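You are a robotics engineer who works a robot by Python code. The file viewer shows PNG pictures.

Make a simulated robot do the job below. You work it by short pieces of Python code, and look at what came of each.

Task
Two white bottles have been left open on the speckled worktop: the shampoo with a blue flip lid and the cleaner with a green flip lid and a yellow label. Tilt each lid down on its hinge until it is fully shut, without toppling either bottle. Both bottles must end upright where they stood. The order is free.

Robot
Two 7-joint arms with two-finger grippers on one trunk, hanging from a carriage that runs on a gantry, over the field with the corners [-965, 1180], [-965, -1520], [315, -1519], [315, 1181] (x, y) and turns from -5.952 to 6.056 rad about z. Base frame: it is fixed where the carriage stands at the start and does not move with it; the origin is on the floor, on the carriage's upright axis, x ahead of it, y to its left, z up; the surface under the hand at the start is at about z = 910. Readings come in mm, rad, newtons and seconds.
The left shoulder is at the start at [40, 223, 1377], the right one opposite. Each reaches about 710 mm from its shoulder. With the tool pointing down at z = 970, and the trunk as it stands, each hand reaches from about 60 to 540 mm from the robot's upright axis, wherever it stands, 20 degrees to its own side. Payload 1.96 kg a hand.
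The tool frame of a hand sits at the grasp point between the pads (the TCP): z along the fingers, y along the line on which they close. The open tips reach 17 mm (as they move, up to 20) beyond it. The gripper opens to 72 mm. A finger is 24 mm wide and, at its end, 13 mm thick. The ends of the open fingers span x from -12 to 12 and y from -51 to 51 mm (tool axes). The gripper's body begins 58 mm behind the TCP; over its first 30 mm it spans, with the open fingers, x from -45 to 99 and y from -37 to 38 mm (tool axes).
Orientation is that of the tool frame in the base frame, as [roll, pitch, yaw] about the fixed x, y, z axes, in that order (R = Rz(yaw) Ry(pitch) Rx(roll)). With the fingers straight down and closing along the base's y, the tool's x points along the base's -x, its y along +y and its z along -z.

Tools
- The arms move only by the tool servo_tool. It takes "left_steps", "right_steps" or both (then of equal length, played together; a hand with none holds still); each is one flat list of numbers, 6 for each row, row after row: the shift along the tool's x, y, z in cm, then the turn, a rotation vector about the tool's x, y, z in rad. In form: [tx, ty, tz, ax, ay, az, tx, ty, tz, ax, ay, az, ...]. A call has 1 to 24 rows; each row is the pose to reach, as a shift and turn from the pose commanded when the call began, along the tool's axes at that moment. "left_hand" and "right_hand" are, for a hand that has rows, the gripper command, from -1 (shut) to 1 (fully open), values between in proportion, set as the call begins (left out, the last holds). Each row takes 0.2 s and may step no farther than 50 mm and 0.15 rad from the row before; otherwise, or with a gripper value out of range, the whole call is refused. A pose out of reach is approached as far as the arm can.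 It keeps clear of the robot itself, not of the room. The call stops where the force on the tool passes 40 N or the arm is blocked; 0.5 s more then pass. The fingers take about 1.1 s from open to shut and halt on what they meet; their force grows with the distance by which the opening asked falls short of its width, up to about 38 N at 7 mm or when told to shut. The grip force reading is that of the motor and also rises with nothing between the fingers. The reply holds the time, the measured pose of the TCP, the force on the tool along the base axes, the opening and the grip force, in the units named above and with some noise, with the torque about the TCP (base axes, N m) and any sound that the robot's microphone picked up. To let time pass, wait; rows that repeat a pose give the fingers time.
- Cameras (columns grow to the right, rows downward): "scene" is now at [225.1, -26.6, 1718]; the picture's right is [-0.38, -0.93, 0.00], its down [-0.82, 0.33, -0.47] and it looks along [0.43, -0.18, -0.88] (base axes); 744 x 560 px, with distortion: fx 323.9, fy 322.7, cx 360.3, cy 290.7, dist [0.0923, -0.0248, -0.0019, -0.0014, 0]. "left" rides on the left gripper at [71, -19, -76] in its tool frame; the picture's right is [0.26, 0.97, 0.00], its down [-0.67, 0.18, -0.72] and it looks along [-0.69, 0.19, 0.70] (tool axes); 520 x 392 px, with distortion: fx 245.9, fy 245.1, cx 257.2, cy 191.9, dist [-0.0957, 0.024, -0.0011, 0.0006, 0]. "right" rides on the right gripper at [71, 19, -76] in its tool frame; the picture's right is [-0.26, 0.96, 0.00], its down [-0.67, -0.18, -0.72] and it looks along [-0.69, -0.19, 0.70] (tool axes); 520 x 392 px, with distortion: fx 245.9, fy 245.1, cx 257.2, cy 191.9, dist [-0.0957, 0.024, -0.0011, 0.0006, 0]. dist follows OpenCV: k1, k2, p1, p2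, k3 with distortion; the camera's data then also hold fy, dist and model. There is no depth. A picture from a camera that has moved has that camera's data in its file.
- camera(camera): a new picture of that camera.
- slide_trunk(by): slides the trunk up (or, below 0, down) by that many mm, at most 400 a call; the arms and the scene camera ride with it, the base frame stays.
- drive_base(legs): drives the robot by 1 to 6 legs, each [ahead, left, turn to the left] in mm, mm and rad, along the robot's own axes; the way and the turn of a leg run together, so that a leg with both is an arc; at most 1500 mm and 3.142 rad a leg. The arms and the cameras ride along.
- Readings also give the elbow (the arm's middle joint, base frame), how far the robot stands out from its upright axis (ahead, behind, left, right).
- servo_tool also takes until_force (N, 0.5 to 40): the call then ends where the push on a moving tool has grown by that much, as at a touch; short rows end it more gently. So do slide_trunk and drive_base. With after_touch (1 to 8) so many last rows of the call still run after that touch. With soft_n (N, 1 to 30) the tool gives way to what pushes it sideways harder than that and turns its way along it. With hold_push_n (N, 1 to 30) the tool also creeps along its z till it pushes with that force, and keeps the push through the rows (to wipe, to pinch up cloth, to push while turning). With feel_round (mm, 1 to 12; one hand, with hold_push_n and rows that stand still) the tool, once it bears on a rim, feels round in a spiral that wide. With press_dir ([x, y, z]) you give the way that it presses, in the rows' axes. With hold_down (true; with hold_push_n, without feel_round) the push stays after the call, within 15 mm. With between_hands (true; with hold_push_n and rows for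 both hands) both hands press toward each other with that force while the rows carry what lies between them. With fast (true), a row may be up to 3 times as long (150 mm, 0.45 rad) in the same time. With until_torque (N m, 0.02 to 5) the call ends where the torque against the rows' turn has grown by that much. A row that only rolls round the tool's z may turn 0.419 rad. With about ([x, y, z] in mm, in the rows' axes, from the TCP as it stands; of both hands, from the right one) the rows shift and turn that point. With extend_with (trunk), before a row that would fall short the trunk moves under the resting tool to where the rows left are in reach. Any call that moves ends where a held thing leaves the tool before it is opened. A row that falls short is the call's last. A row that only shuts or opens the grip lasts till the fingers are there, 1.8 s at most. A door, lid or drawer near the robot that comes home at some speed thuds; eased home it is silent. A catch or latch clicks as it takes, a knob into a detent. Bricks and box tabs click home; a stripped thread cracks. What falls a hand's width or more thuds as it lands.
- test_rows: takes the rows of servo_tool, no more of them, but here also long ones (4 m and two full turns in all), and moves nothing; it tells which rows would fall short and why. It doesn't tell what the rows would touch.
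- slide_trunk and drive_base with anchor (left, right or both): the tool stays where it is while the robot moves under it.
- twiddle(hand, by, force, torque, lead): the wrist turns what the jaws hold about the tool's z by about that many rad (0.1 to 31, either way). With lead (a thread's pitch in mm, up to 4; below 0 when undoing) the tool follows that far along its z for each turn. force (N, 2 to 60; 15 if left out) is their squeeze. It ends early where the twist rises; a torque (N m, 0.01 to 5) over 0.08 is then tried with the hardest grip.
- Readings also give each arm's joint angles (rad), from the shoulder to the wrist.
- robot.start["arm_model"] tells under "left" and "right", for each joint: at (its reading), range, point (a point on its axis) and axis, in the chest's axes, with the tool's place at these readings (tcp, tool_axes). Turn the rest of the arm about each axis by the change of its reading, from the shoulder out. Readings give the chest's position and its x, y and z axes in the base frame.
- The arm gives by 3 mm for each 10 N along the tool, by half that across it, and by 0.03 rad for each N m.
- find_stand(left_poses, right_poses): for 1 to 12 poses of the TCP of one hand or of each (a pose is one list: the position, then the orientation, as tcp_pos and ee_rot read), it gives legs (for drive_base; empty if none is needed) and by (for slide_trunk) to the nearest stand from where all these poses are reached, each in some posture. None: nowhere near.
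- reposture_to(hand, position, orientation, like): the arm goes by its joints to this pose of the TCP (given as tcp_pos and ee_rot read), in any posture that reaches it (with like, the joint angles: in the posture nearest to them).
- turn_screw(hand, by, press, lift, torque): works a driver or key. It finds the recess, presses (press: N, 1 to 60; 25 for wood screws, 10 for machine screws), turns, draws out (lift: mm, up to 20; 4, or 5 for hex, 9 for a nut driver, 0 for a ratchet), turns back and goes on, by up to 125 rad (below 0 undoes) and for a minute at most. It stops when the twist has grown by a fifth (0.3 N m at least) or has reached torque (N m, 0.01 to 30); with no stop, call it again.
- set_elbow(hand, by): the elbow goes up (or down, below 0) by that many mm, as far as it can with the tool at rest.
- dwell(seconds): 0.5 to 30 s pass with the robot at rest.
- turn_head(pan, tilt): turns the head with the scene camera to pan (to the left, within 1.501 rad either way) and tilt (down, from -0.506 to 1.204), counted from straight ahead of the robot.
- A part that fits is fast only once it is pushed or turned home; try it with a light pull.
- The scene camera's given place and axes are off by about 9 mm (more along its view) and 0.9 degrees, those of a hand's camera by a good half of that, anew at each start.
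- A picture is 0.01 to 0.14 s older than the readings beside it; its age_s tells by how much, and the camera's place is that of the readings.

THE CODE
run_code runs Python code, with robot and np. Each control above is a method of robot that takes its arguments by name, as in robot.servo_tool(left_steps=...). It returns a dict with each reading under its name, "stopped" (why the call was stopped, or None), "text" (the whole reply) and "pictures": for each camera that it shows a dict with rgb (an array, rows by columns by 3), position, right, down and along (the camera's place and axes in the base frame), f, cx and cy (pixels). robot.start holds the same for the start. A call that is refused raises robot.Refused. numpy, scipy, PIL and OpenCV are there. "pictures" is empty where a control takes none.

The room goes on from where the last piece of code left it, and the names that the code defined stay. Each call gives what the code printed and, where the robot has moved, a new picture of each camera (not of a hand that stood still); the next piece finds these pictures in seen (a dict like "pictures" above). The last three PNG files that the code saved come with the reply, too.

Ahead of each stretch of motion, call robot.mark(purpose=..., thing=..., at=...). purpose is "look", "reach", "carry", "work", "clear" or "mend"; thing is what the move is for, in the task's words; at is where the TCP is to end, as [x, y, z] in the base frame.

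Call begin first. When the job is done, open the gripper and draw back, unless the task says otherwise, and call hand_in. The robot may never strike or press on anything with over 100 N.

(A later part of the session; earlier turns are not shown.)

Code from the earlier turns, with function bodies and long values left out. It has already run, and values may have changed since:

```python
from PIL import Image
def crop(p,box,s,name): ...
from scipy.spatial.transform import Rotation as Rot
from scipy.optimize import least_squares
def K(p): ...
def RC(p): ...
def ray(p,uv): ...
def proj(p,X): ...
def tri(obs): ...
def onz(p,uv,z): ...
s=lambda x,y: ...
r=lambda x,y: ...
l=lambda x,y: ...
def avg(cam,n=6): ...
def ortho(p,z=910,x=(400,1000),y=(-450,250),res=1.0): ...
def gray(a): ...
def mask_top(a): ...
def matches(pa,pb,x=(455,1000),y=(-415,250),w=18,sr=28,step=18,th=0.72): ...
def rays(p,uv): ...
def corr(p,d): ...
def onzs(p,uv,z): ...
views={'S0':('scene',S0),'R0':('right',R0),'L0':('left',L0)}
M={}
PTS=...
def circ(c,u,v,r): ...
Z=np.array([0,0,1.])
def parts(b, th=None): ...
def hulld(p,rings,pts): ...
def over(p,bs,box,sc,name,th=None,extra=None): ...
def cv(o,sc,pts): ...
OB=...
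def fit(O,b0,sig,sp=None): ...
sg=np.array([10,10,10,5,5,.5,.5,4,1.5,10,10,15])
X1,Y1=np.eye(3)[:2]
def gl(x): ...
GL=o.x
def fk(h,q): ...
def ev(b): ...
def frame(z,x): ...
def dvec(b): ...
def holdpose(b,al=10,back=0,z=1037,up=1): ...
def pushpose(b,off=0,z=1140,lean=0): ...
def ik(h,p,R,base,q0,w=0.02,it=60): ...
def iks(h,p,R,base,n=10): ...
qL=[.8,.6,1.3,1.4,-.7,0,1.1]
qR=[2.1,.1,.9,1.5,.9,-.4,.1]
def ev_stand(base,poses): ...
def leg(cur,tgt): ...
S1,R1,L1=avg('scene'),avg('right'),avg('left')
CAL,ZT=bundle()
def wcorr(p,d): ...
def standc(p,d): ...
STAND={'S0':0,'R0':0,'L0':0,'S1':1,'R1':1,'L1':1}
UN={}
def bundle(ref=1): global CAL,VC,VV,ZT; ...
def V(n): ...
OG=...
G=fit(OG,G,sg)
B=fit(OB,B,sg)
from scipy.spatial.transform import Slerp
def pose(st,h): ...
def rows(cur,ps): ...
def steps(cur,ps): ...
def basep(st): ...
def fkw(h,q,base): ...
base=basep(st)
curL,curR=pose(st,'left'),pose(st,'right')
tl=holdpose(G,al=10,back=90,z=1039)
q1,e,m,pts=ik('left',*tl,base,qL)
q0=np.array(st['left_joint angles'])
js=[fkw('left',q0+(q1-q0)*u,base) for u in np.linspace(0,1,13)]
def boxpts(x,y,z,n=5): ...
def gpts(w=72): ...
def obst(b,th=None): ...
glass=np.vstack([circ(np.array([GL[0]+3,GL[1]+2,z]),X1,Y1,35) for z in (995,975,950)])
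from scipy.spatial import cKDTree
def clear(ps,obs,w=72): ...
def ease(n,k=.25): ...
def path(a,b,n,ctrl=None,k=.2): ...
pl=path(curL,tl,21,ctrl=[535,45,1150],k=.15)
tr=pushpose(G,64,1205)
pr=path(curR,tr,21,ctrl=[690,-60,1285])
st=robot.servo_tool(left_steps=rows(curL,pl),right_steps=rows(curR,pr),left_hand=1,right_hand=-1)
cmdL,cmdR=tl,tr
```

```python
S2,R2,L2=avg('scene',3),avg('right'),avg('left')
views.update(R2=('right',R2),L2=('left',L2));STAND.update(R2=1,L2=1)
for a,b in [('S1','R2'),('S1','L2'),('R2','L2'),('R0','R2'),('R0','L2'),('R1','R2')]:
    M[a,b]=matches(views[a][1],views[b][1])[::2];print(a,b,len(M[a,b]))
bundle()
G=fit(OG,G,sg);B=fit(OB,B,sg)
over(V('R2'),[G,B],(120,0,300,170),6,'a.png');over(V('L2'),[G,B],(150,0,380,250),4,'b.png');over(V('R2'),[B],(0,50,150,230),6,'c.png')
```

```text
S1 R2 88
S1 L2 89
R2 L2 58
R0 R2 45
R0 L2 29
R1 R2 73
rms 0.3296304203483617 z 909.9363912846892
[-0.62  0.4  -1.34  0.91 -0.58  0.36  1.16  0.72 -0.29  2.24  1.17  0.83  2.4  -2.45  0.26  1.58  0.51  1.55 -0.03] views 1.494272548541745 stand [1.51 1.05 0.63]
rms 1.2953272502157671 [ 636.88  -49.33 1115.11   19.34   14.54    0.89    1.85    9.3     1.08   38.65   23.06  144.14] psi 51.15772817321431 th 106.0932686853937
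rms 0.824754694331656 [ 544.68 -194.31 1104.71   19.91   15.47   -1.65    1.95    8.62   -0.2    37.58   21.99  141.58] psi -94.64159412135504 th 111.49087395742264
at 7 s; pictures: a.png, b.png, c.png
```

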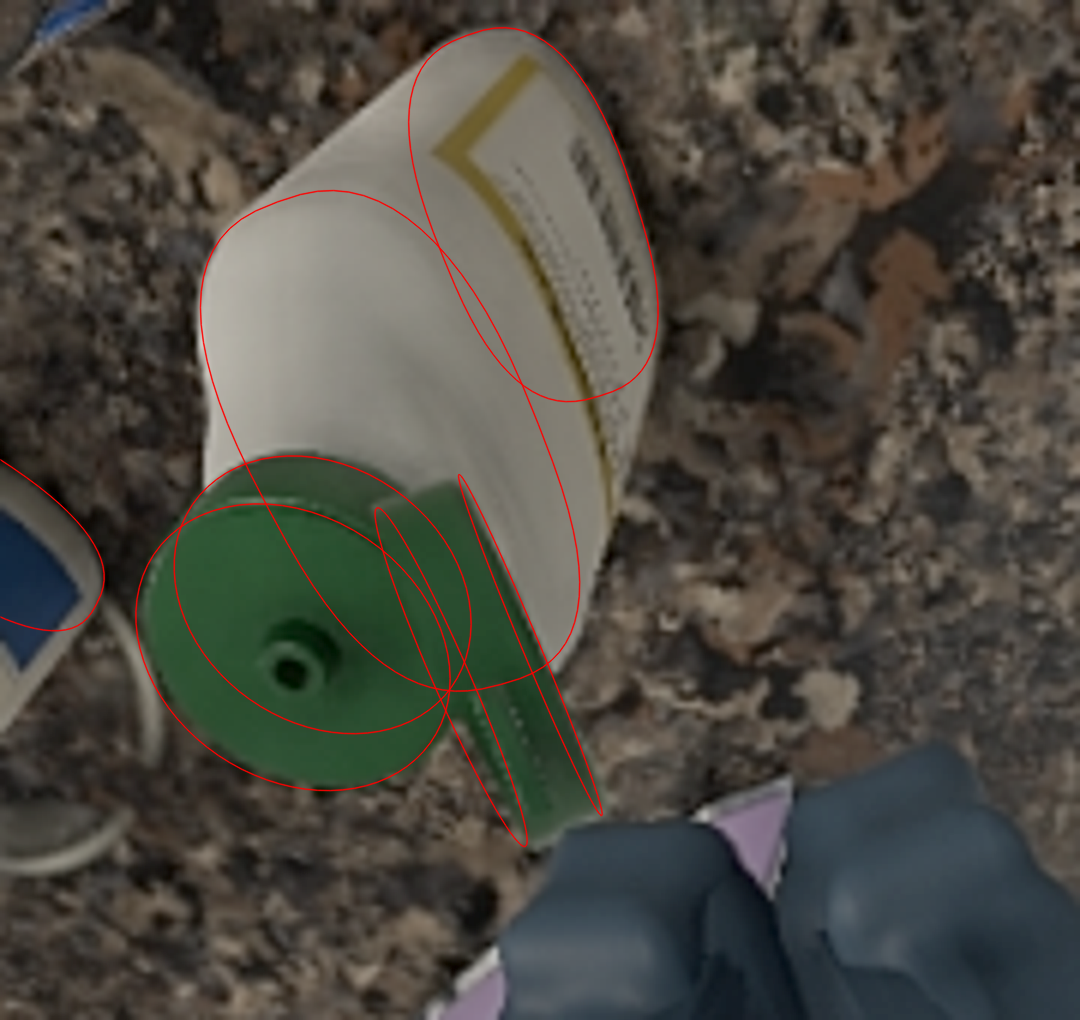

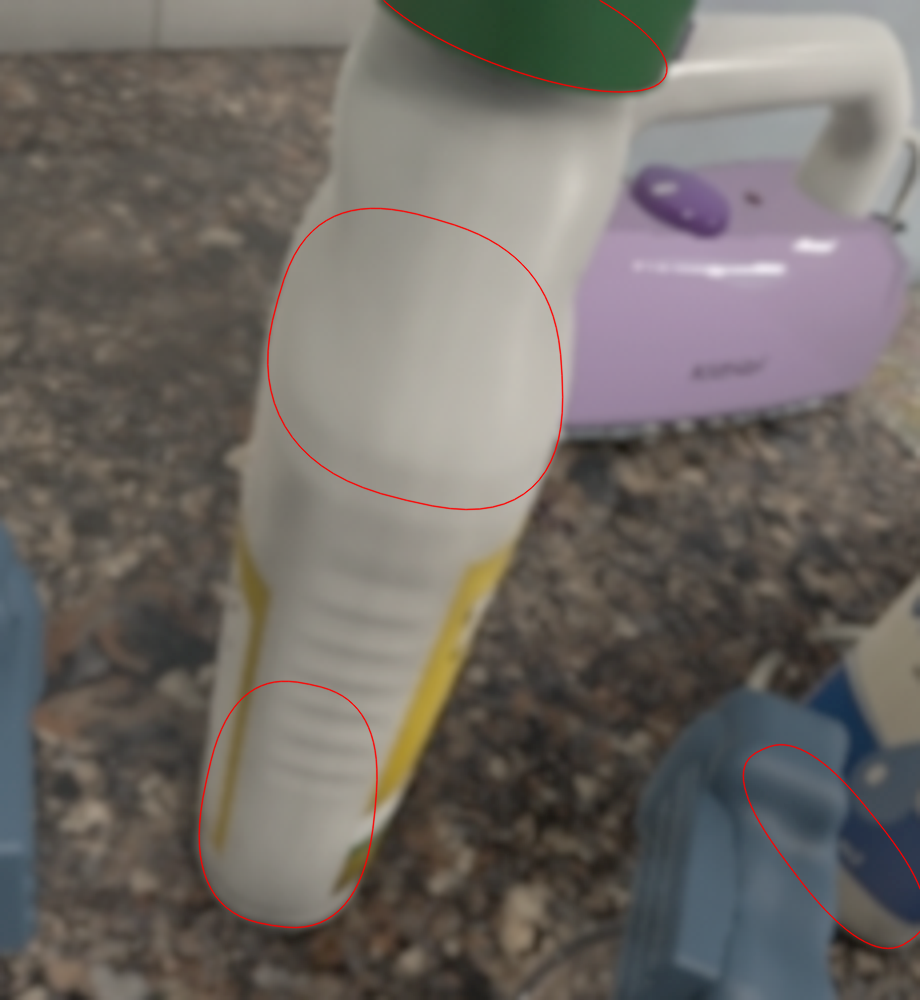

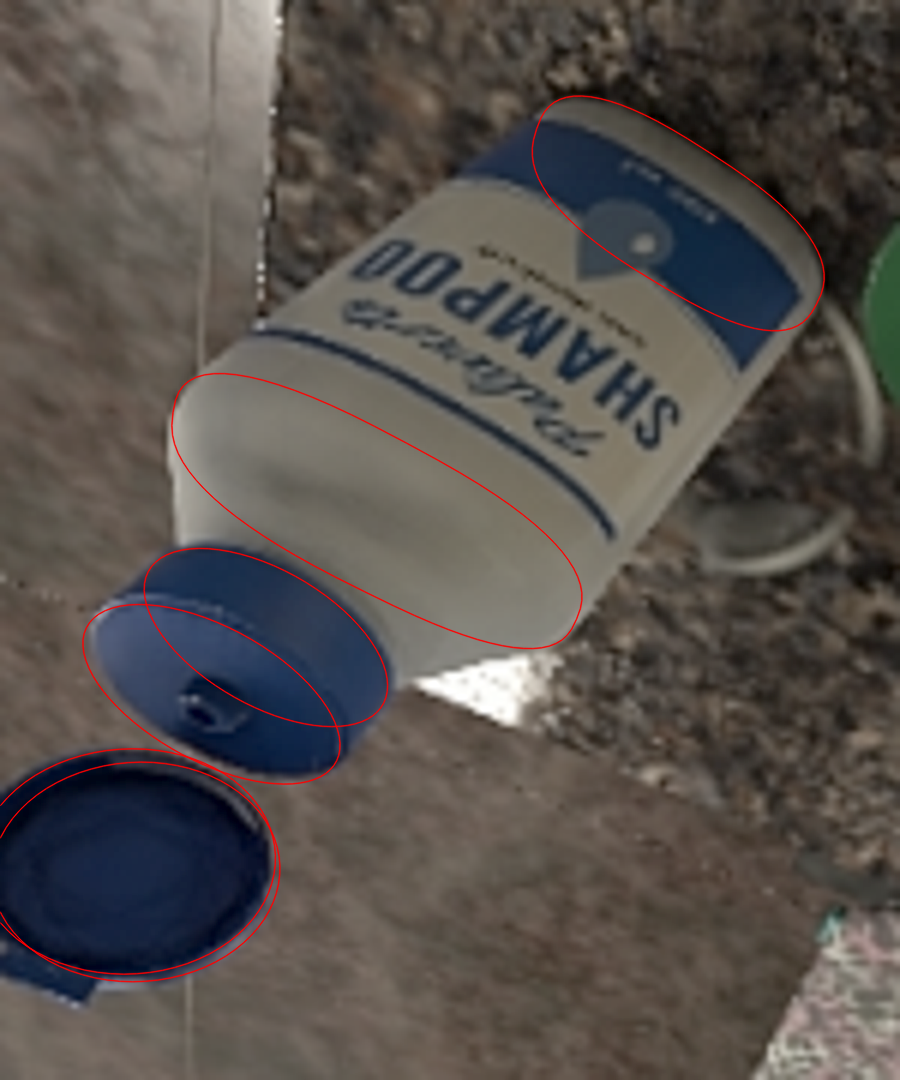

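```python
OG+=[('R2','cap',cv((120,0),6,[(300,455),(215,475),(160,545),(137,620),(175,720),(250,775),(330,788),(415,760)])),
('R2','lid',cv((120,0),6,[(375,510),(455,479),(530,853),(520,620),(585,780),(465,735)])),
('R2','body',cv((120,0),6,[(500,28),(420,62),(300,160),(220,228),(198,320),(590,90),(660,310),(620,510),(570,650)])),
('L2','cap',cv((150,0),4,[(385,5),(450,45),(550,83),(630,93),(675,62),(697,8)])),
('L2','body',cv((150,0),4,[(268,340),(240,500),(205,750),(202,860),(280,926),(360,885),(420,760),(520,540),(562,430)]))]
OB+=[('R2','cap',cv((0,50),6,[(200,545),(140,562),(92,625),(120,705),(200,762),(290,782),(350,762),(392,690),(340,600)])),
('R2','lid',cv((0,50),6,[(130,750),(30,780),(220,778),(277,860),(230,945),(130,981)])),
('R2','body',cv((0,50),6,[(580,97),(530,122),(350,260),(200,372),(700,145),(822,270),(740,410),(620,570)]))]
G=fit(OG,G,sg);B=fit(OB,B,sg)
st=robot.camera(camera='right')
pL,pR=pose(st,'left'),pose(st,'right')
def rect(ps,y0,y1,z): return np.array([[-12,y0,z],[12,y0,z],[12,y1,z],[-12,y1,z]])@ps[1].T+ps[0]
over(V('R2'),[],(130,100,390,310),4,'a.png',extra=[rect(pR,-13,13,20),rect(pR,-15,15,0),rect(pR,-25,25,-20)])
over(V('L2'),[],(70,100,390,310),3,'b.png',extra=[rect(pL,36,51,17),rect(pL,-36,-51,17),rect(pL,-36,36,0)])
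def tool_pt(view,ps,uv,x):
    o,d=ray(view,uv);o=ps[1].T@(o-ps[0]);d=ps[1].T@d;return o+d*(x-o[0])/d[0]
print('G in left tool frame',pL[1].T@(np.array([G[0],G[1],1039])-pL[0]))
```

```text
rms 1.181498565018774 [ 636.8   -49.52 1115.08   19.5    14.62    0.89    1.87    8.33    1.08   39.04   23.68  143.03] psi 51.123775308705504 th 107.05288354345194
rms 1.0600666111964403 [ 544.94 -194.34 1104.36   19.89   15.91   -1.66    1.95    8.17    0.22   37.7    21.93  143.93] psi -95.39536284695458 th 111.4934418648595
Traceback (most recent call last):
  File "code17", line 12, in <module>
    pL,pR=pose(st,'left'),pose(st,'right')
          ~~~~^^^^^^^^^^^
  File "code13", line 3, in pose
    def pose(st,h): return np.array(st[h+'_tcp_pos'],float),Rot.from_euler('xyz',st[h+'_ee_rot']).as_matrix()
                                    ~~^^^^^^^^^^^^^^
KeyError: 'left_tcp_pos'
at 7 s; pictures: none, as the robot has not moved
```

```python
pL=(np.array([570.6,5.3,1054.9]),Rot.from_euler('xyz',[-3.121,-1.395,-0.699]).as_matrix())
pR=(np.array([679.5,-2.4,1203.6]),Rot.from_euler('xyz',[-3.14,-0.001,2.46]).as_matrix())
def rect(ps,y0,y1,z): return np.array([[-12,y0,z],[12,y0,z],[12,y1,z],[-12,y1,z]])@ps[1].T+ps[0]
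over(V('R2'),[],(130,100,390,310),4,'a.png',extra=[rect(pR,-13,13,20),rect(pR,-15,15,0),rect(pR,-25,25,-20)])
over(V('L2'),[],(70,100,390,310),3,'b.png',extra=[rect(pL,36,51,17),rect(pL,-36,-51,17),rect(pL,-36,36,0)])
def tool_pt(view,ps,uv,x):
    o,d=ray(view,uv);o=ps[1].T@(o-ps[0]);d=ps[1].T@d;return o+d*(x-o[0])/d[0]
print('G in left tool frame',pL[1].T@(np.array([G[0],G[1],1039])-pL[0]))
```

```text
G in left tool frame [-0.62  1.16 87.4 ]
at 7 s; pictures: a.png, b.png
```

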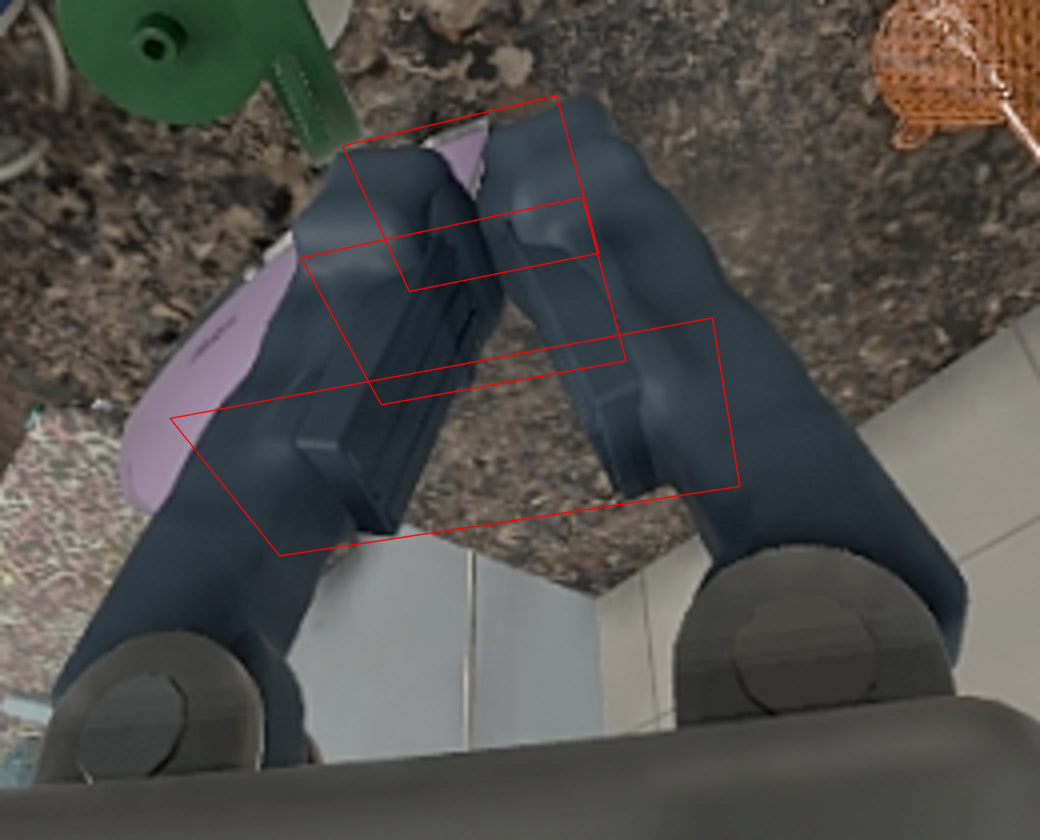

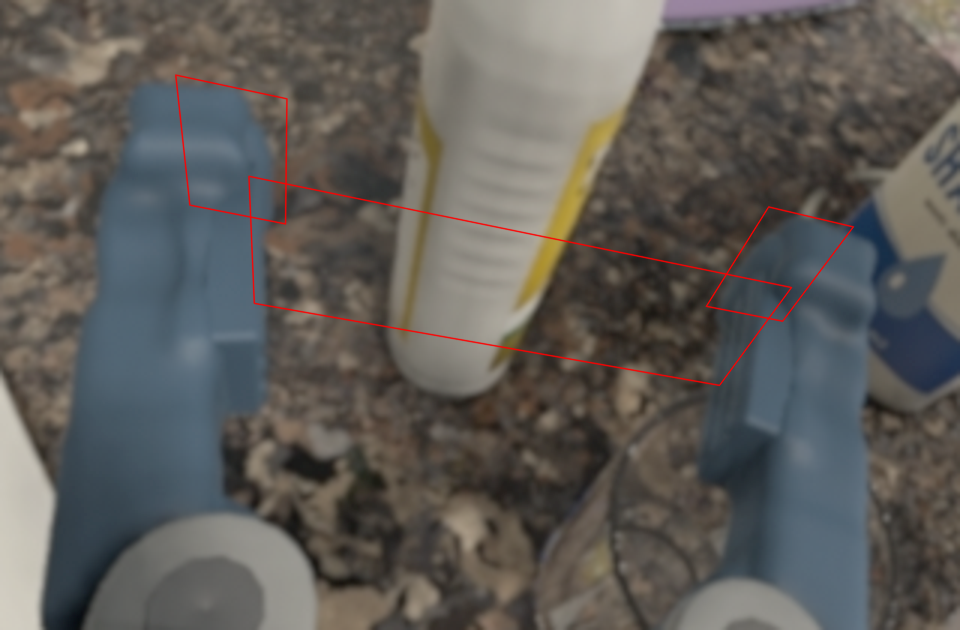

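```python
def big(p,box,sc,name):
    im=np.array(Image.fromarray(p['rgb']).crop(box).resize(((box[2]-box[0])*sc,(box[3]-box[1])*sc),Image.BICUBIC))
    Image.fromarray((255*(im/255.)**0.6).astype(np.uint8)).save(name)
big(R1,(120,100,400,310),4,'a.png');big(L2,(90,120,370,350),4,'b.png')
```

```text
at 7 s; pictures: a.png, b.png
```

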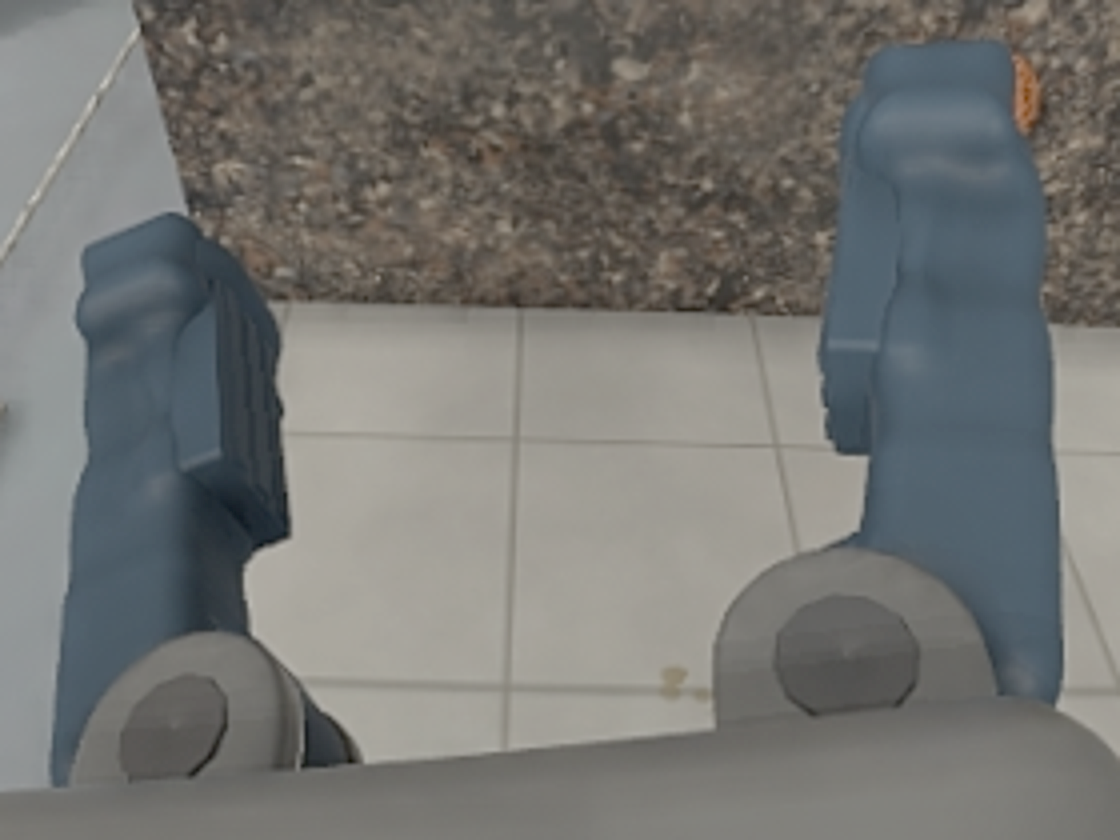

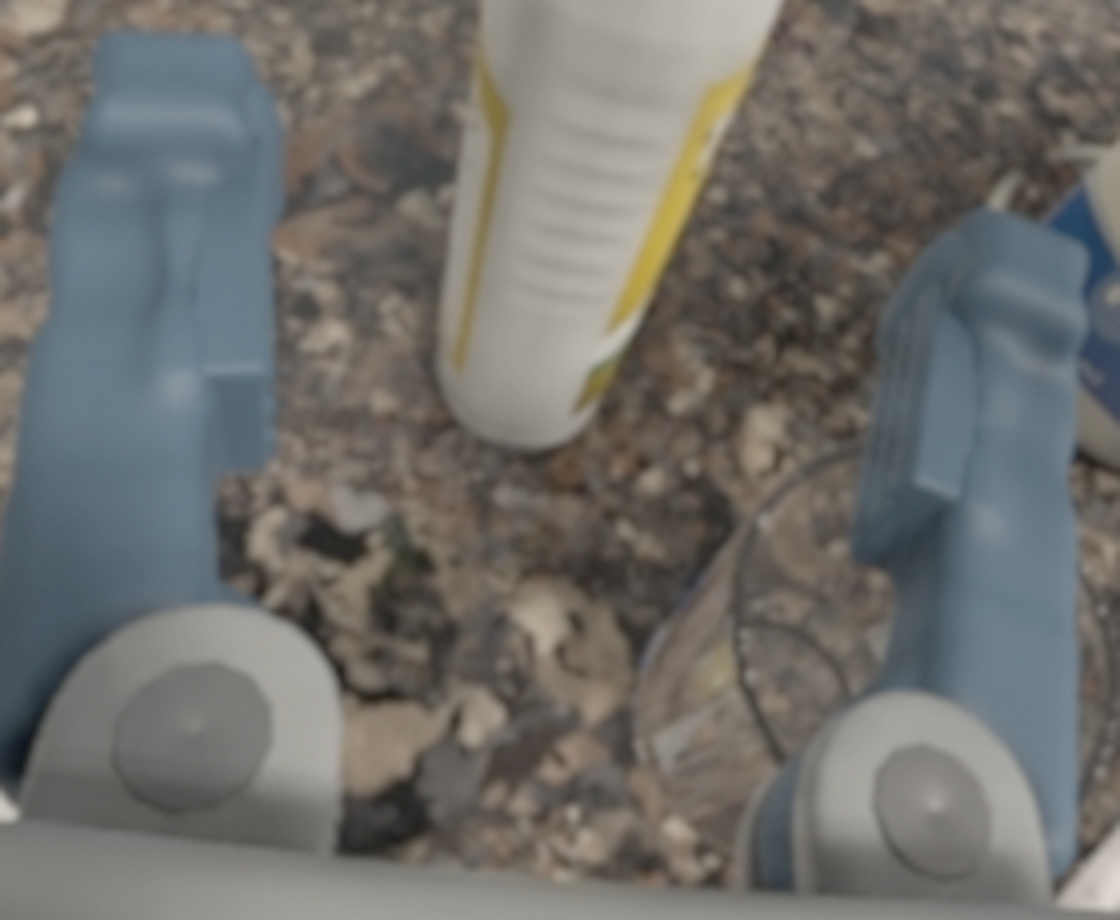

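```python
def nom(h):
    sgn=1 if h=='right' else -1
    p=R1 if h=='right' else L1
    ps={'right':(np.array([442.2,-287.6,1297.1]),np.diag([-1.,1,-1])),'left':None}
    al=np.array([-0.690,-0.187*sgn,0.699]);al/=np.linalg.norm(al);rt=np.array([-0.262*sgn,0.965,0]);rt-=al*(rt@al);rt/=np.linalg.norm(rt)
    q=dict(p);q.update(position=np.array([71,19.*sgn,-76]),right=rt,down=np.cross(al,rt),along=al);return q
NOM={h:nom(h) for h in ('left','right')}
for h,v,ps in (('left',L2,pL),('right',R2,pR)): print(ps[1].T@(v['position']-ps[0]),RC(v)@ps[1],RC(NOM[h]))
FF={'right':[cv((120,100),4,a) for a in ([(175,724),(850,652)],[(221,455),(826,345)],[(289,536),(838,453)])],
    'left':[cv((90,120),4,a) for a in ([(195,728),(934,806)],[(263,368),(916,480)],[(265,468),(857,558)])]}
def fing(x,idx,show=False):
    res=[];Xs=[];mir=np.array([1,-1,1.])
    C={h:corr(NOM[h],x[idx[h]:idx[h]+6]) for h in NOM}
    for k in range(3):
        A=np.zeros((3,3));b=np.zeros(3)
        for h in C:
            for j in (0,1):
                o,d=ray(C[h],FF[h][k][j])
                if j==0:o,d=o*mir,d*mir
                Mx=np.eye(3)-np.outer(d,d);A+=Mx;b+=Mx@o
        X=np.linalg.solve(A,b);Xs.append(X)
        for h in C: res.append((proj(C[h],[X*mir,X])-FF[h][k]).ravel()/0.7)
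    res.append([(Xs[1][0]+Xs[2][0])/1.5])
    if show: print(np.array(Xs),np.concatenate(res))
    return np.concatenate(res)
def bundle(ref=1):
    global CAL,ZT,VV
    idx={'scene':0,'right':6,'left':12};names=list(views);sts=[k for k in set(STAND.values()) if k!=ref]
    sig=np.array([4,4,7,.009,.009,.009]+[3,3,4,.006,.006,.006]*2+[2]+[.6,.6,.6,.002,.002,.002]*len(names)+[2,2,.003]*len(sts))
    for k,m in M.items():
        if len(m) and (k not in UN or len(UN[k][0])!=len(m)): UN[k]=[rays(views[k[i]][1],m[:,i])@RC(views[k[i]][1]).T for i in (0,1)]
    def mk(x):
        Vv={}
        for i,n in enumerate(names):
            c,p=views[n];q=wcorr(corr(p,x[idx[c]:idx[c]+6]),x[19+6*i:25+6*i])
            if STAND[n]!=ref: j=19+6*len(names)+3*sts.index(STAND[n]);q=standc(q,x[j:j+3])
            Vv[n]=q
        return Vv
    def oz(p,d,z): d=d@RC(p);o=p['position'];return o+d*((z-o[2])/d[:,2])[:,None]
    def f(x):
        x=x*sig;Vv=mk(x);z=910+x[18];res=[]
        for (a,b),m in M.items():
            if len(m): res.append((oz(Vv[a],UN[a,b][0],z)-oz(Vv[b],UN[a,b][1],z))[:,:2].ravel()/1.5)
        for pt in PTS:
            X,_=tri([(Vv[n],uv) for n,uv in pt.items()])
            for n,uv in pt.items(): res.append((proj(Vv[n],X)[0]-uv)/0.5)
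        res=np.concatenate(res); res=np.sign(res)*np.sqrt(np.log1p(res**2))
        return np.r_[res,fing(x,idx),x/sig]
    o=least_squares(f,np.zeros(len(sig)),max_nfev=25);x=o.x*sig
    print('rms',np.sqrt(np.mean(o.fun[:-len(sig)]**2)),'z',910+x[18]);print(o.x[:19],'views',abs(o.x[19:19+6*len(names)]).max(),'stand',x[19+6*len(names):]*np.tile([1,1,1000],len(sts)))
    CAL={c:x[i:i+6] for c,i in idx.items()};ZT=910+x[18];VV=mk(x);fing(x,idx,True)
PTS[0].update(R2=cv((120,0),6,[(291,671)])[0]);PTS[1].update(R2=cv((0,50),6,[(200,711)])[0])
bundle();G=fit(OG,G,sg);B=fit(OB,B,sg)
print('G in left tool frame',pL[1].T@(np.array([G[0],G[1],1039])-pL[0]))
for h,n,ps in (('left','L2',pL),('right','R2',pR)):
    c=corr(NOM[h],CAL[h]);v=V(n);Rt=RC(v).T@RC(c);pt=v['position']-Rt@c['position'];print(h,'implied tcp',pt,ps[0],Rt.T@(np.array([G[0],G[1],1039])-pt))
cR=corr(NOM['right'],CAL['right']);I3=(np.zeros(3),np.eye(3))
for uv in cv((130,100),4,[(340,152),(430,150),(295,215),(490,130),(590,97),(640,155),(260,350),(730,290),(60,680),(965,590)]):
    print([tool_pt(cR,I3,uv,x) for x in (5,10)])
```

```text
[ 69.58 -18.73 -73.91] [[ 0.26  0.96 -0.  ]
 [-0.67  0.18 -0.71]
 [-0.69  0.19  0.7 ]] [[ 0.26  0.97  0.  ]
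 [-0.67  0.18 -0.72]
 [-0.69  0.19  0.7 ]]
[ 71.    20.63 -75.96] [[-0.26  0.97 -0.  ]
 [-0.67 -0.18 -0.72]
 [-0.69 -0.18  0.7 ]] [[-0.26  0.97 -0.  ]
 [-0.67 -0.18 -0.72]
 [-0.69 -0.19  0.7 ]]
rms 0.3343459836466758 z 909.9794586498355
[-0.97  0.54 -1.63  0.79 -0.77  0.41  1.01  0.86 -0.78  2.05  1.14  0.8   2.44 -2.06  0.43  1.26  0.68  1.5  -0.01] views 1.906943943230473 stand [0.9  0.41 1.03]
[[  8.42  25.28 -49.45]
 [  7.63  28.94 -20.74]
 [ -7.12  29.12 -20.95]] [ 0.48 -0.66  0.02 -1.02 -0.47  1.19 -0.15  0.38  0.28  0.95 -0.11  0.34 -0.03 -1.1   0.64 -0.1   0.57  0.19 -1.06  0.2  -0.81  0.25  0.62 -0.77  0.34]
rms 1.2623934906241963 [ 636.53  -49.78 1115.45   19.63   14.51    0.9     1.87    8.21    1.21   38.98   23.71  143.58] psi 51.50009280322573 th 107.06563628100552
rms 1.05183991534949 [ 544.6  -194.86 1104.94   19.94   15.99   -1.67    1.94    8.2     0.23   37.73   21.97  146.16] psi -95.44387010453046 th 111.32956165642263
G in left tool frame [-0.63  1.54 87.35]
left implied tcp [ 571.26    4.44 1053.97] [ 570.6    5.3 1054.9] [ 0.18  1.09 86.17]
right implied tcp [ 681.28   -1.21 1203.34] [ 679.5   -2.4 1203.6] [  4.85 -66.19 164.22]
[array([  5.  , -20.42,  31.11]), array([ 10.  , -17.19,  22.64])]
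[array([ 5.  , -7.37, 26.42]), array([10.  , -5.13, 18.3 ])]
[array([  5.  , -24.81,  18.8 ]), array([ 10.  , -21.24,  11.27])]
[array([ 5.  ,  0.57, 27.84]), array([10.  ,  2.2 , 19.62])]
[array([ 5.  , 13.66, 30.2 ]), array([10.  , 14.3 , 21.79])]
[array([ 5.  , 18.76, 15.31]), array([10.  , 19.01,  8.04])]
[array([  5.  , -24.76,  -5.25]), array([ 10.  , -21.19, -10.95])]
[array([ 5.  , 25.31, -9.84]), array([ 10.  ,  25.06, -15.19])]
[array([  5.  , -36.79, -42.73]), array([ 10.  , -32.31, -45.57])]
[array([  5.  ,  36.87, -44.62]), array([ 10.  ,  35.74, -47.32])]
at 7 s; pictures: none, as the robot has not moved
```

```python
CORN=np.array([0,-15,20.])
def corner_pose(b,de,dz,tilt=4):
    e=ev(b);a=np.radians(tilt);R=frame(-Z*np.cos(a)+e*np.sin(a),-dvec(b))
    c=CORN*[1,np.sign(R[:,1]@e),1]
    H=np.array(b[:3])+e*(b[3]+b[8]);return H+e*de+Z*dz-R@c,R
tl=holdpose(G,al=10,back=1,z=1039);print(cmdL[1].T@(tl[0]-cmdL[0]))
tr=corner_pose(G,33,27);print(tr[0],(tr[0]-G[:3])@ev(G))
pl=path(cmdL,tl,8,k=.3);pr=path(cmdR,tr,8,ctrl=cmdR[0]+ev(G)*6-Z*15,k=.3)
print(clear(pl,obst(G)).round(),clear(pl,glass).round())
print(robot.test_rows(left_steps=rows(cmdL,pl),right_steps=rows(cmdR,pr))['text'])
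robot.mark(purpose='reach',thing='cleaner bottle',at=tl[0].round().tolist())
st=robot.servo_tool(left_steps=rows(cmdL,pl),right_steps=rows(cmdR,pr));cmdL,cmdR=tl,tr
print(st['stopped'],st['left_tcp_pos'],st['left_force'],st['right_tcp_pos'],st['right_force'],tl[0],tr[0])
if st['stopped'] is None and np.linalg.norm(pose(st,'left')[0]-tl[0])<3:
    st=robot.servo_tool(left_steps=[0]*6,left_hand=2*44.5/72-1)
print(st['text'])
```

```text
[-0.6   0.37 85.6 ]
[ 678.5     2.98 1163.45] 67.41165147339971
[33. 26. 18. 14. 12. 12. 12. 12.] [34. 27. 21. 18. 15. 13. 11. 11.]
every row is in reach
None [635.5, -47.5, 1038.2] [0.0, -0.9, 0.8] [678.8, 3.7, 1162.1] [-1.0, -0.4, 0.4] [ 635.76  -49.17 1039.17] [ 678.5     2.98 1163.45]
time: 9.7
left_tcp_pos: [634.9, -49.1, 1038.3]
left_ee_rot: [-3.119, -1.397, -0.692]
left_force: [-0.4, -0.8, 0.9]
left_mean force: [-0.42, -0.04, 0.28]
left_wrist_torque: [0.01, 0.02, 0.02]
left_grip_width: 44.8
left_grasp_force: 2.6
left_joint angles: [0.941, 0.161, 1.119, 1.211, -0.599, 0.136, 1.182]
left_elbow: [360.4, 229.9, 1214.5]
right_tcp_pos: [679.0, 3.4, 1161.8]
right_ee_rot: [3.072, -0.001, 2.47]
right_force: [0.2, -0.3, 0.1]
right_mean force: [0.15, -0.14, 0.01]
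right_wrist_torque: [-0.01, -0.03, -0.01]
right_grip_width: 0.2
right_grasp_force: 35.6
right_joint angles: [1.89, 0.017, 0.986, 1.093, 1.122, -0.511, 0.52]
right_elbow: [541.1, -180.4, 1444.3]
left joints allow a turn about the tool's z of: [5.236, -2.967]
trunk travel left (down, up): [-700.0, 140.0]
robot x, y, heading: [199.9, -69.6, 0.301]
stands out: [521.0, 94.0, 312.0, 286.0]
chest position: [198.2, -70.4, 1376.6]
chest axes: [[0.9555, 0.2949, -0.0001], [-0.2949, 0.9555, -0.0001], [0.0, 0.0001, 1.0]]
head pan, tilt: [-0.387, 1.082]
at 10 s; pictures: scene, right, left
```

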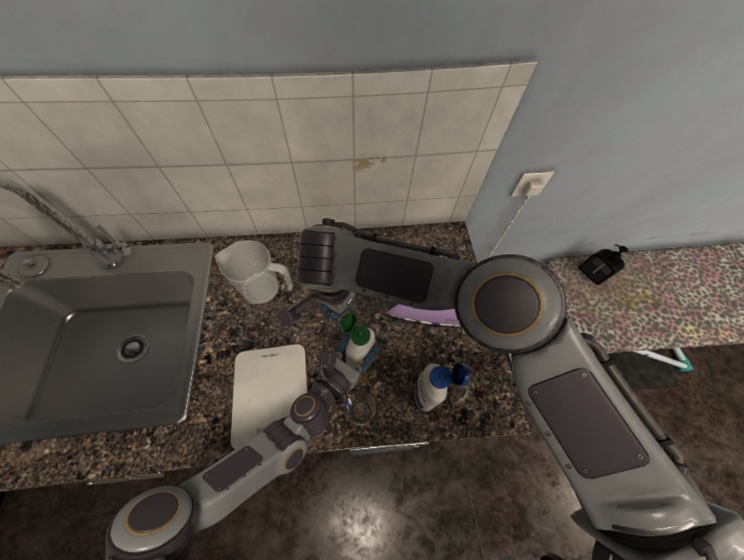

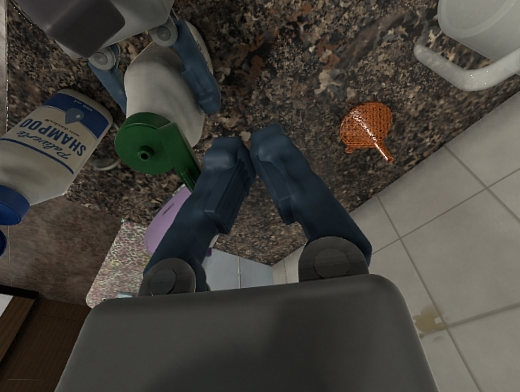

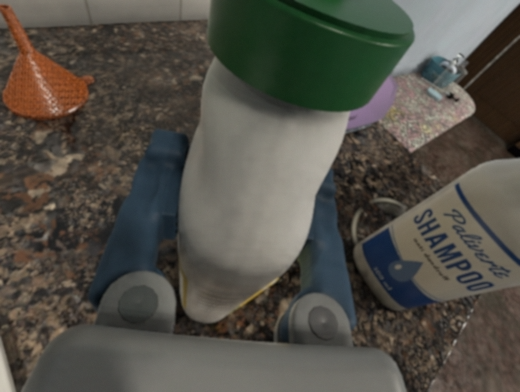

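```python
st=robot.servo_tool(left_steps=[0]*6,left_hand=2*41.4/72-1)
def show(st):
    print('t',st['time'],'stopped:',st['stopped'])
    for h in ('left','right'): print(h,st[h+'_tcp_pos'],'F',st[h+'_force'],st.get(h+'_mean force'),'T',st[h+'_wrist_torque'],'grip',st[h+'_grip_width'],st[h+'_grasp_force'])
    for k in st:
        if k not in robot.start and 'mean force' not in k and 'joints allow' not in k: print(k,':',st[k])
    for ln in st['text'].split('\n'):
        if any(w in ln.lower() for w in ('sound','click','heard','thud','short')): print('>>',ln)
show(st)
def vw(cam,p=None): return corr(p or avg(cam,3),CAL[cam])
Rv,Lv=vw('right'),vw('left')
over(Rv,[G],(80,20,290,220),5,'a.png');over(Lv,[G],(140,0,440,330),3,'b.png')
```

```text
t 10.5 stopped: None
left [635.0, -48.7, 1038.4] F [-0.3, -1.7, 0.4] [-0.29, -1.48, -0.01] T [-0.05, 0.02, 0.01] grip 44.8 17.3
right [679.0, 3.3, 1161.8] F [0.4, 0.5, -0.4] [0.16, 0.05, -0.02] T [-0.05, 0.01, 0.0] grip 0.2 35.9
at 11 s; pictures: scene, a.png, b.png
```

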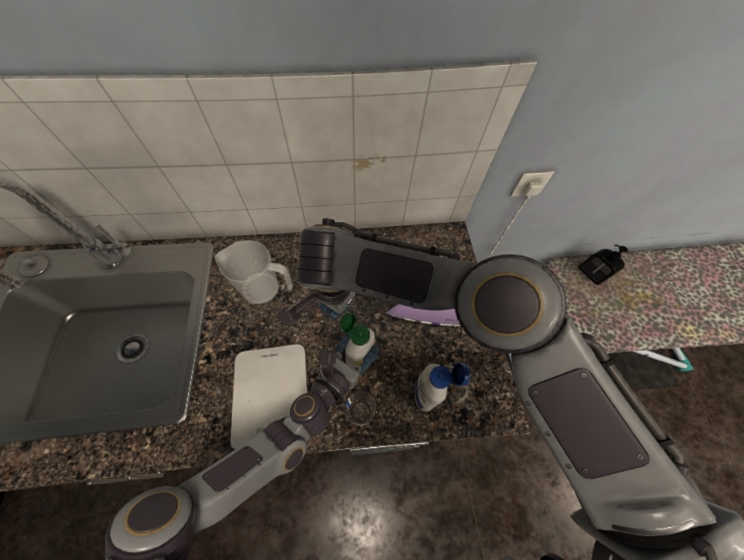

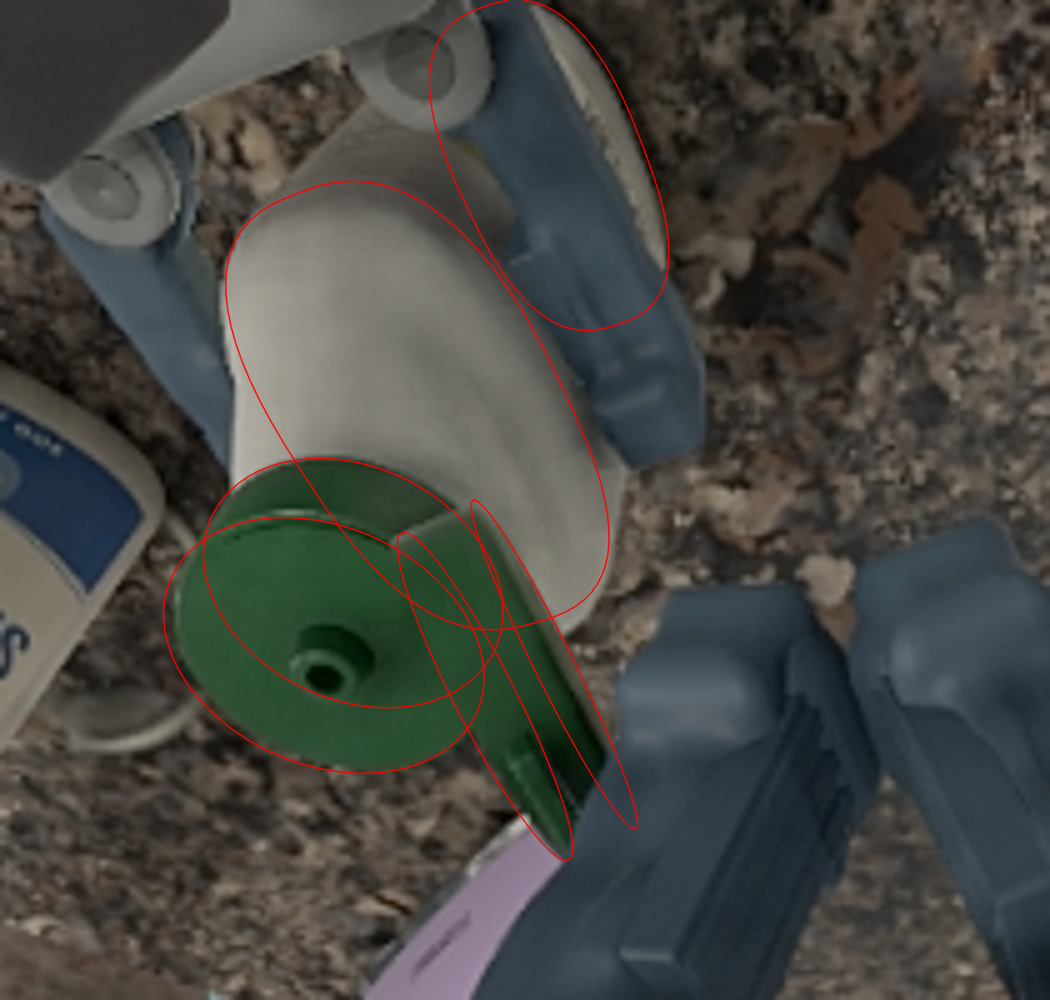

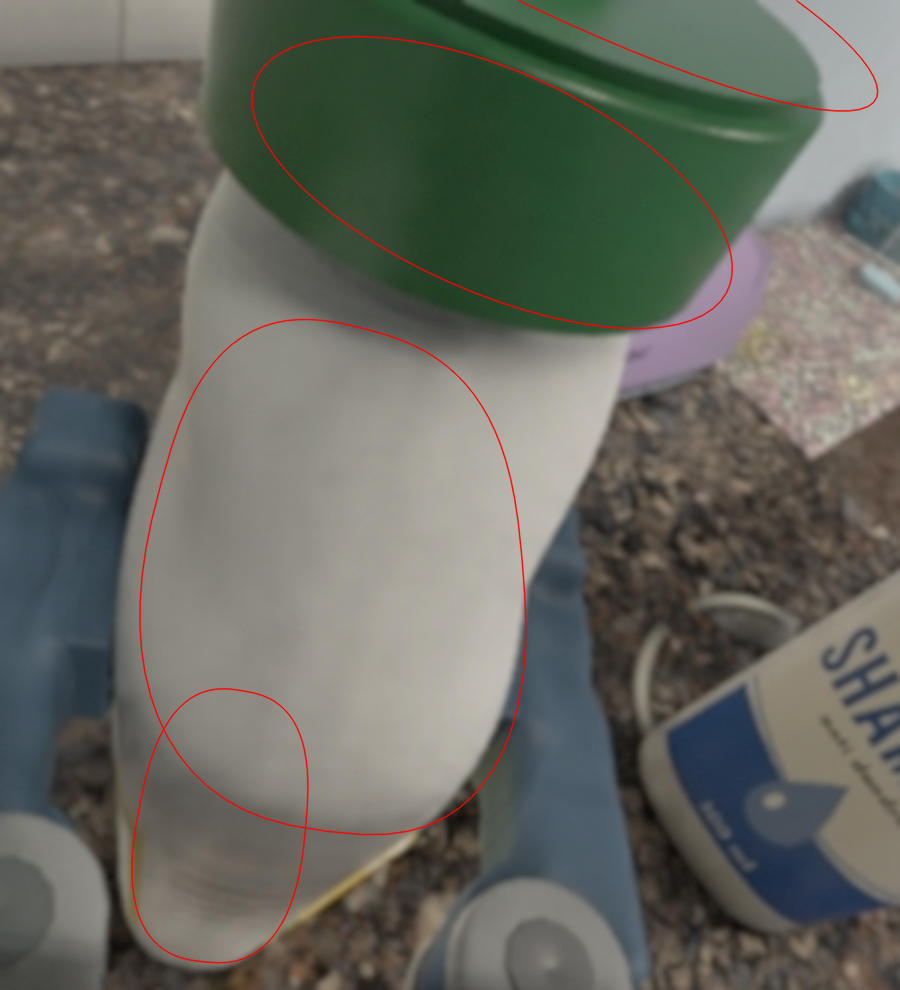

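```python
def arc(b,ths,rho=29,t=8.3,dz=1.0):
    return [corner_pose(b,-rho*np.cos(a)+t*np.sin(a),rho*np.sin(a)+t*np.cos(a)+dz) for a in np.radians(ths)]
pr=[corner_pose(G,27,27.6),corner_pose(G,20,28.5)]+arc(G,[100,88,76,64,52,40,29,19,11])
print(steps(cmdR,pr)[:,0])
print(robot.test_rows(right_steps=rows(cmdR,pr))['text'])
robot.mark(purpose='work',thing='green flip lid of the cleaner',at=corner_pose(G,-29,8.3)[0].round().tolist())
st=robot.servo_tool(right_steps=rows(cmdR,pr),until_force=5);show(st);print(pr[-1][0])
Rv,Lv=vw('right'),vw('left')
over(Rv,[G],(130,20,360,250),4,'a.png',th=np.radians(11));big(Lv,(170,0,450,160),3,'b.png')
```

```text
[6.03 7.06 6.8  6.31 6.31 6.31 6.31 6.31 5.78 5.26 4.21]
every row is in reach
t 13.7 stopped: None
left [634.8, -48.8, 1038.3] F [-1.6, -1.1, -0.3] None T [0.05, 0.01, -0.03] grip 44.8 17.1
right [642.4, -43.9, 1149.8] F [0.5, -0.4, 0.3] None T [0.01, 0.01, 0.0] grip 0.2 35.9
[ 641.22  -43.89 1151.13]
at 14 s; pictures: scene, right, a.png, b.png
```

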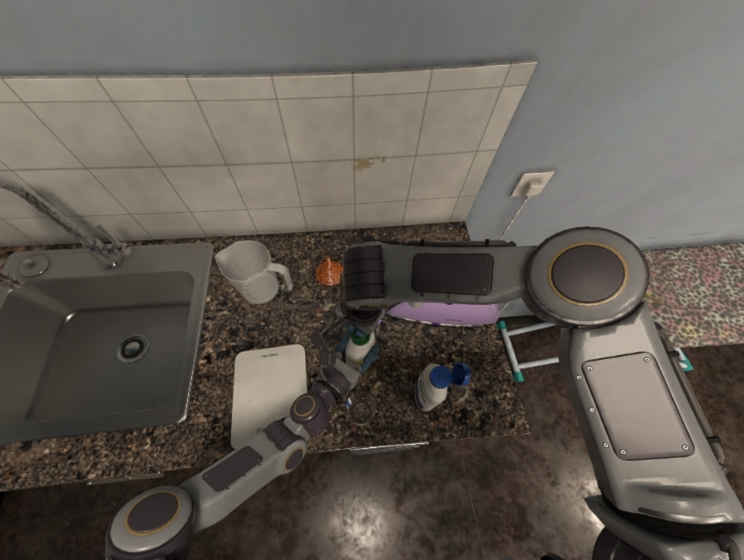

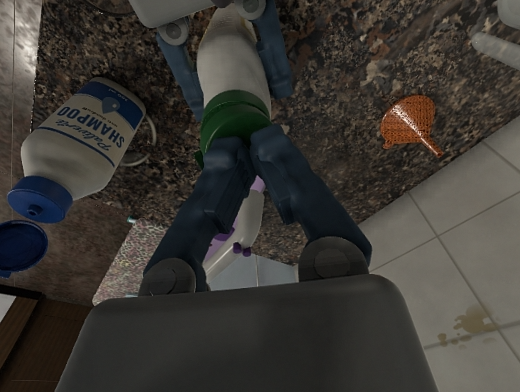

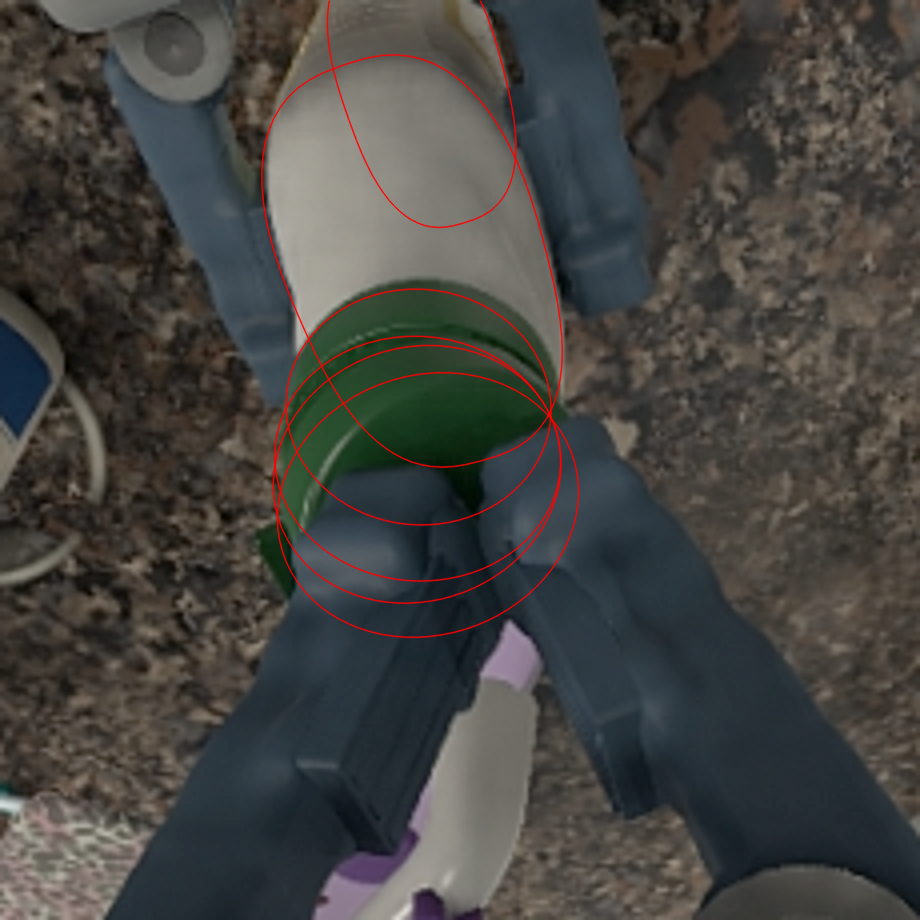

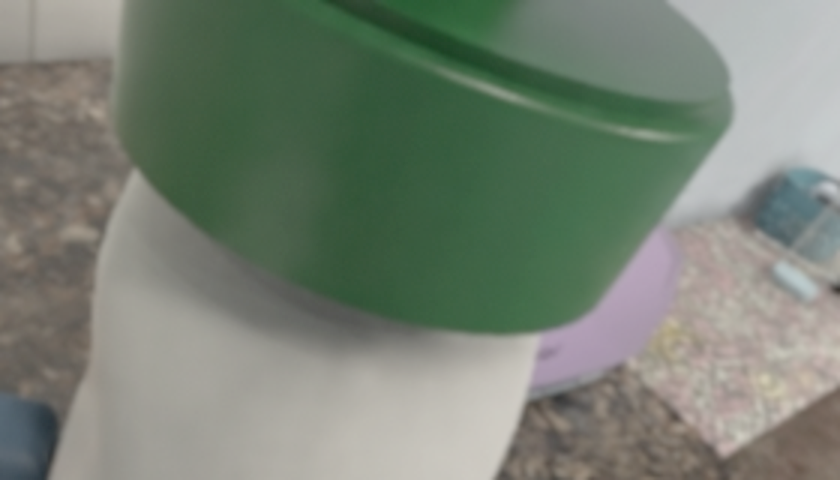

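```python
cmdR=pr[-1]
pr=[(cmdR[0]-Z*d-ev(G)*min(d/4,1.5),cmdR[1]) for d in (2,4,6,7.5,9,10.5,12,13.5,15)]
st=robot.servo_tool(right_steps=rows(cmdR,pr),until_force=20);show(st);print(st['text'][:300])
Rv,Lv=vw('right'),vw('left')
big(Rv,(160,50,330,200),6,'a.png');big(Lv,(170,0,450,160),3,'b.png')
```

```text
t 15.9 stopped: None
left [635.2, -47.2, 1040.3] F [-1.0, 1.1, -0.3] None T [-0.12, 0.09, -0.02] grip 44.8 17.0
right [641.3, -44.7, 1142.7] F [-2.2, -0.5, 20.1] None T [-0.1, 0.12, -0.02] grip 0.2 37.1
heard : click
>> heard: click
time: 15.9
left_tcp_pos: [635.2, -47.2, 1040.3]
left_ee_rot: [-3.138, -1.394, -0.674]
left_force: [-1.0, 1.1, -0.3]
left_wrist_torque: [-0.12, 0.09, -0.02]
left_grip_width: 44.8
left_grasp_force: 17.0
left_joint angles: [0.941, 0.162, 1.119, 1.213, -0.597, 0.136, 1.185]
left_elbow: [361.0, 230.9, 12
at 16 s; pictures: scene, right, a.png, b.png
```

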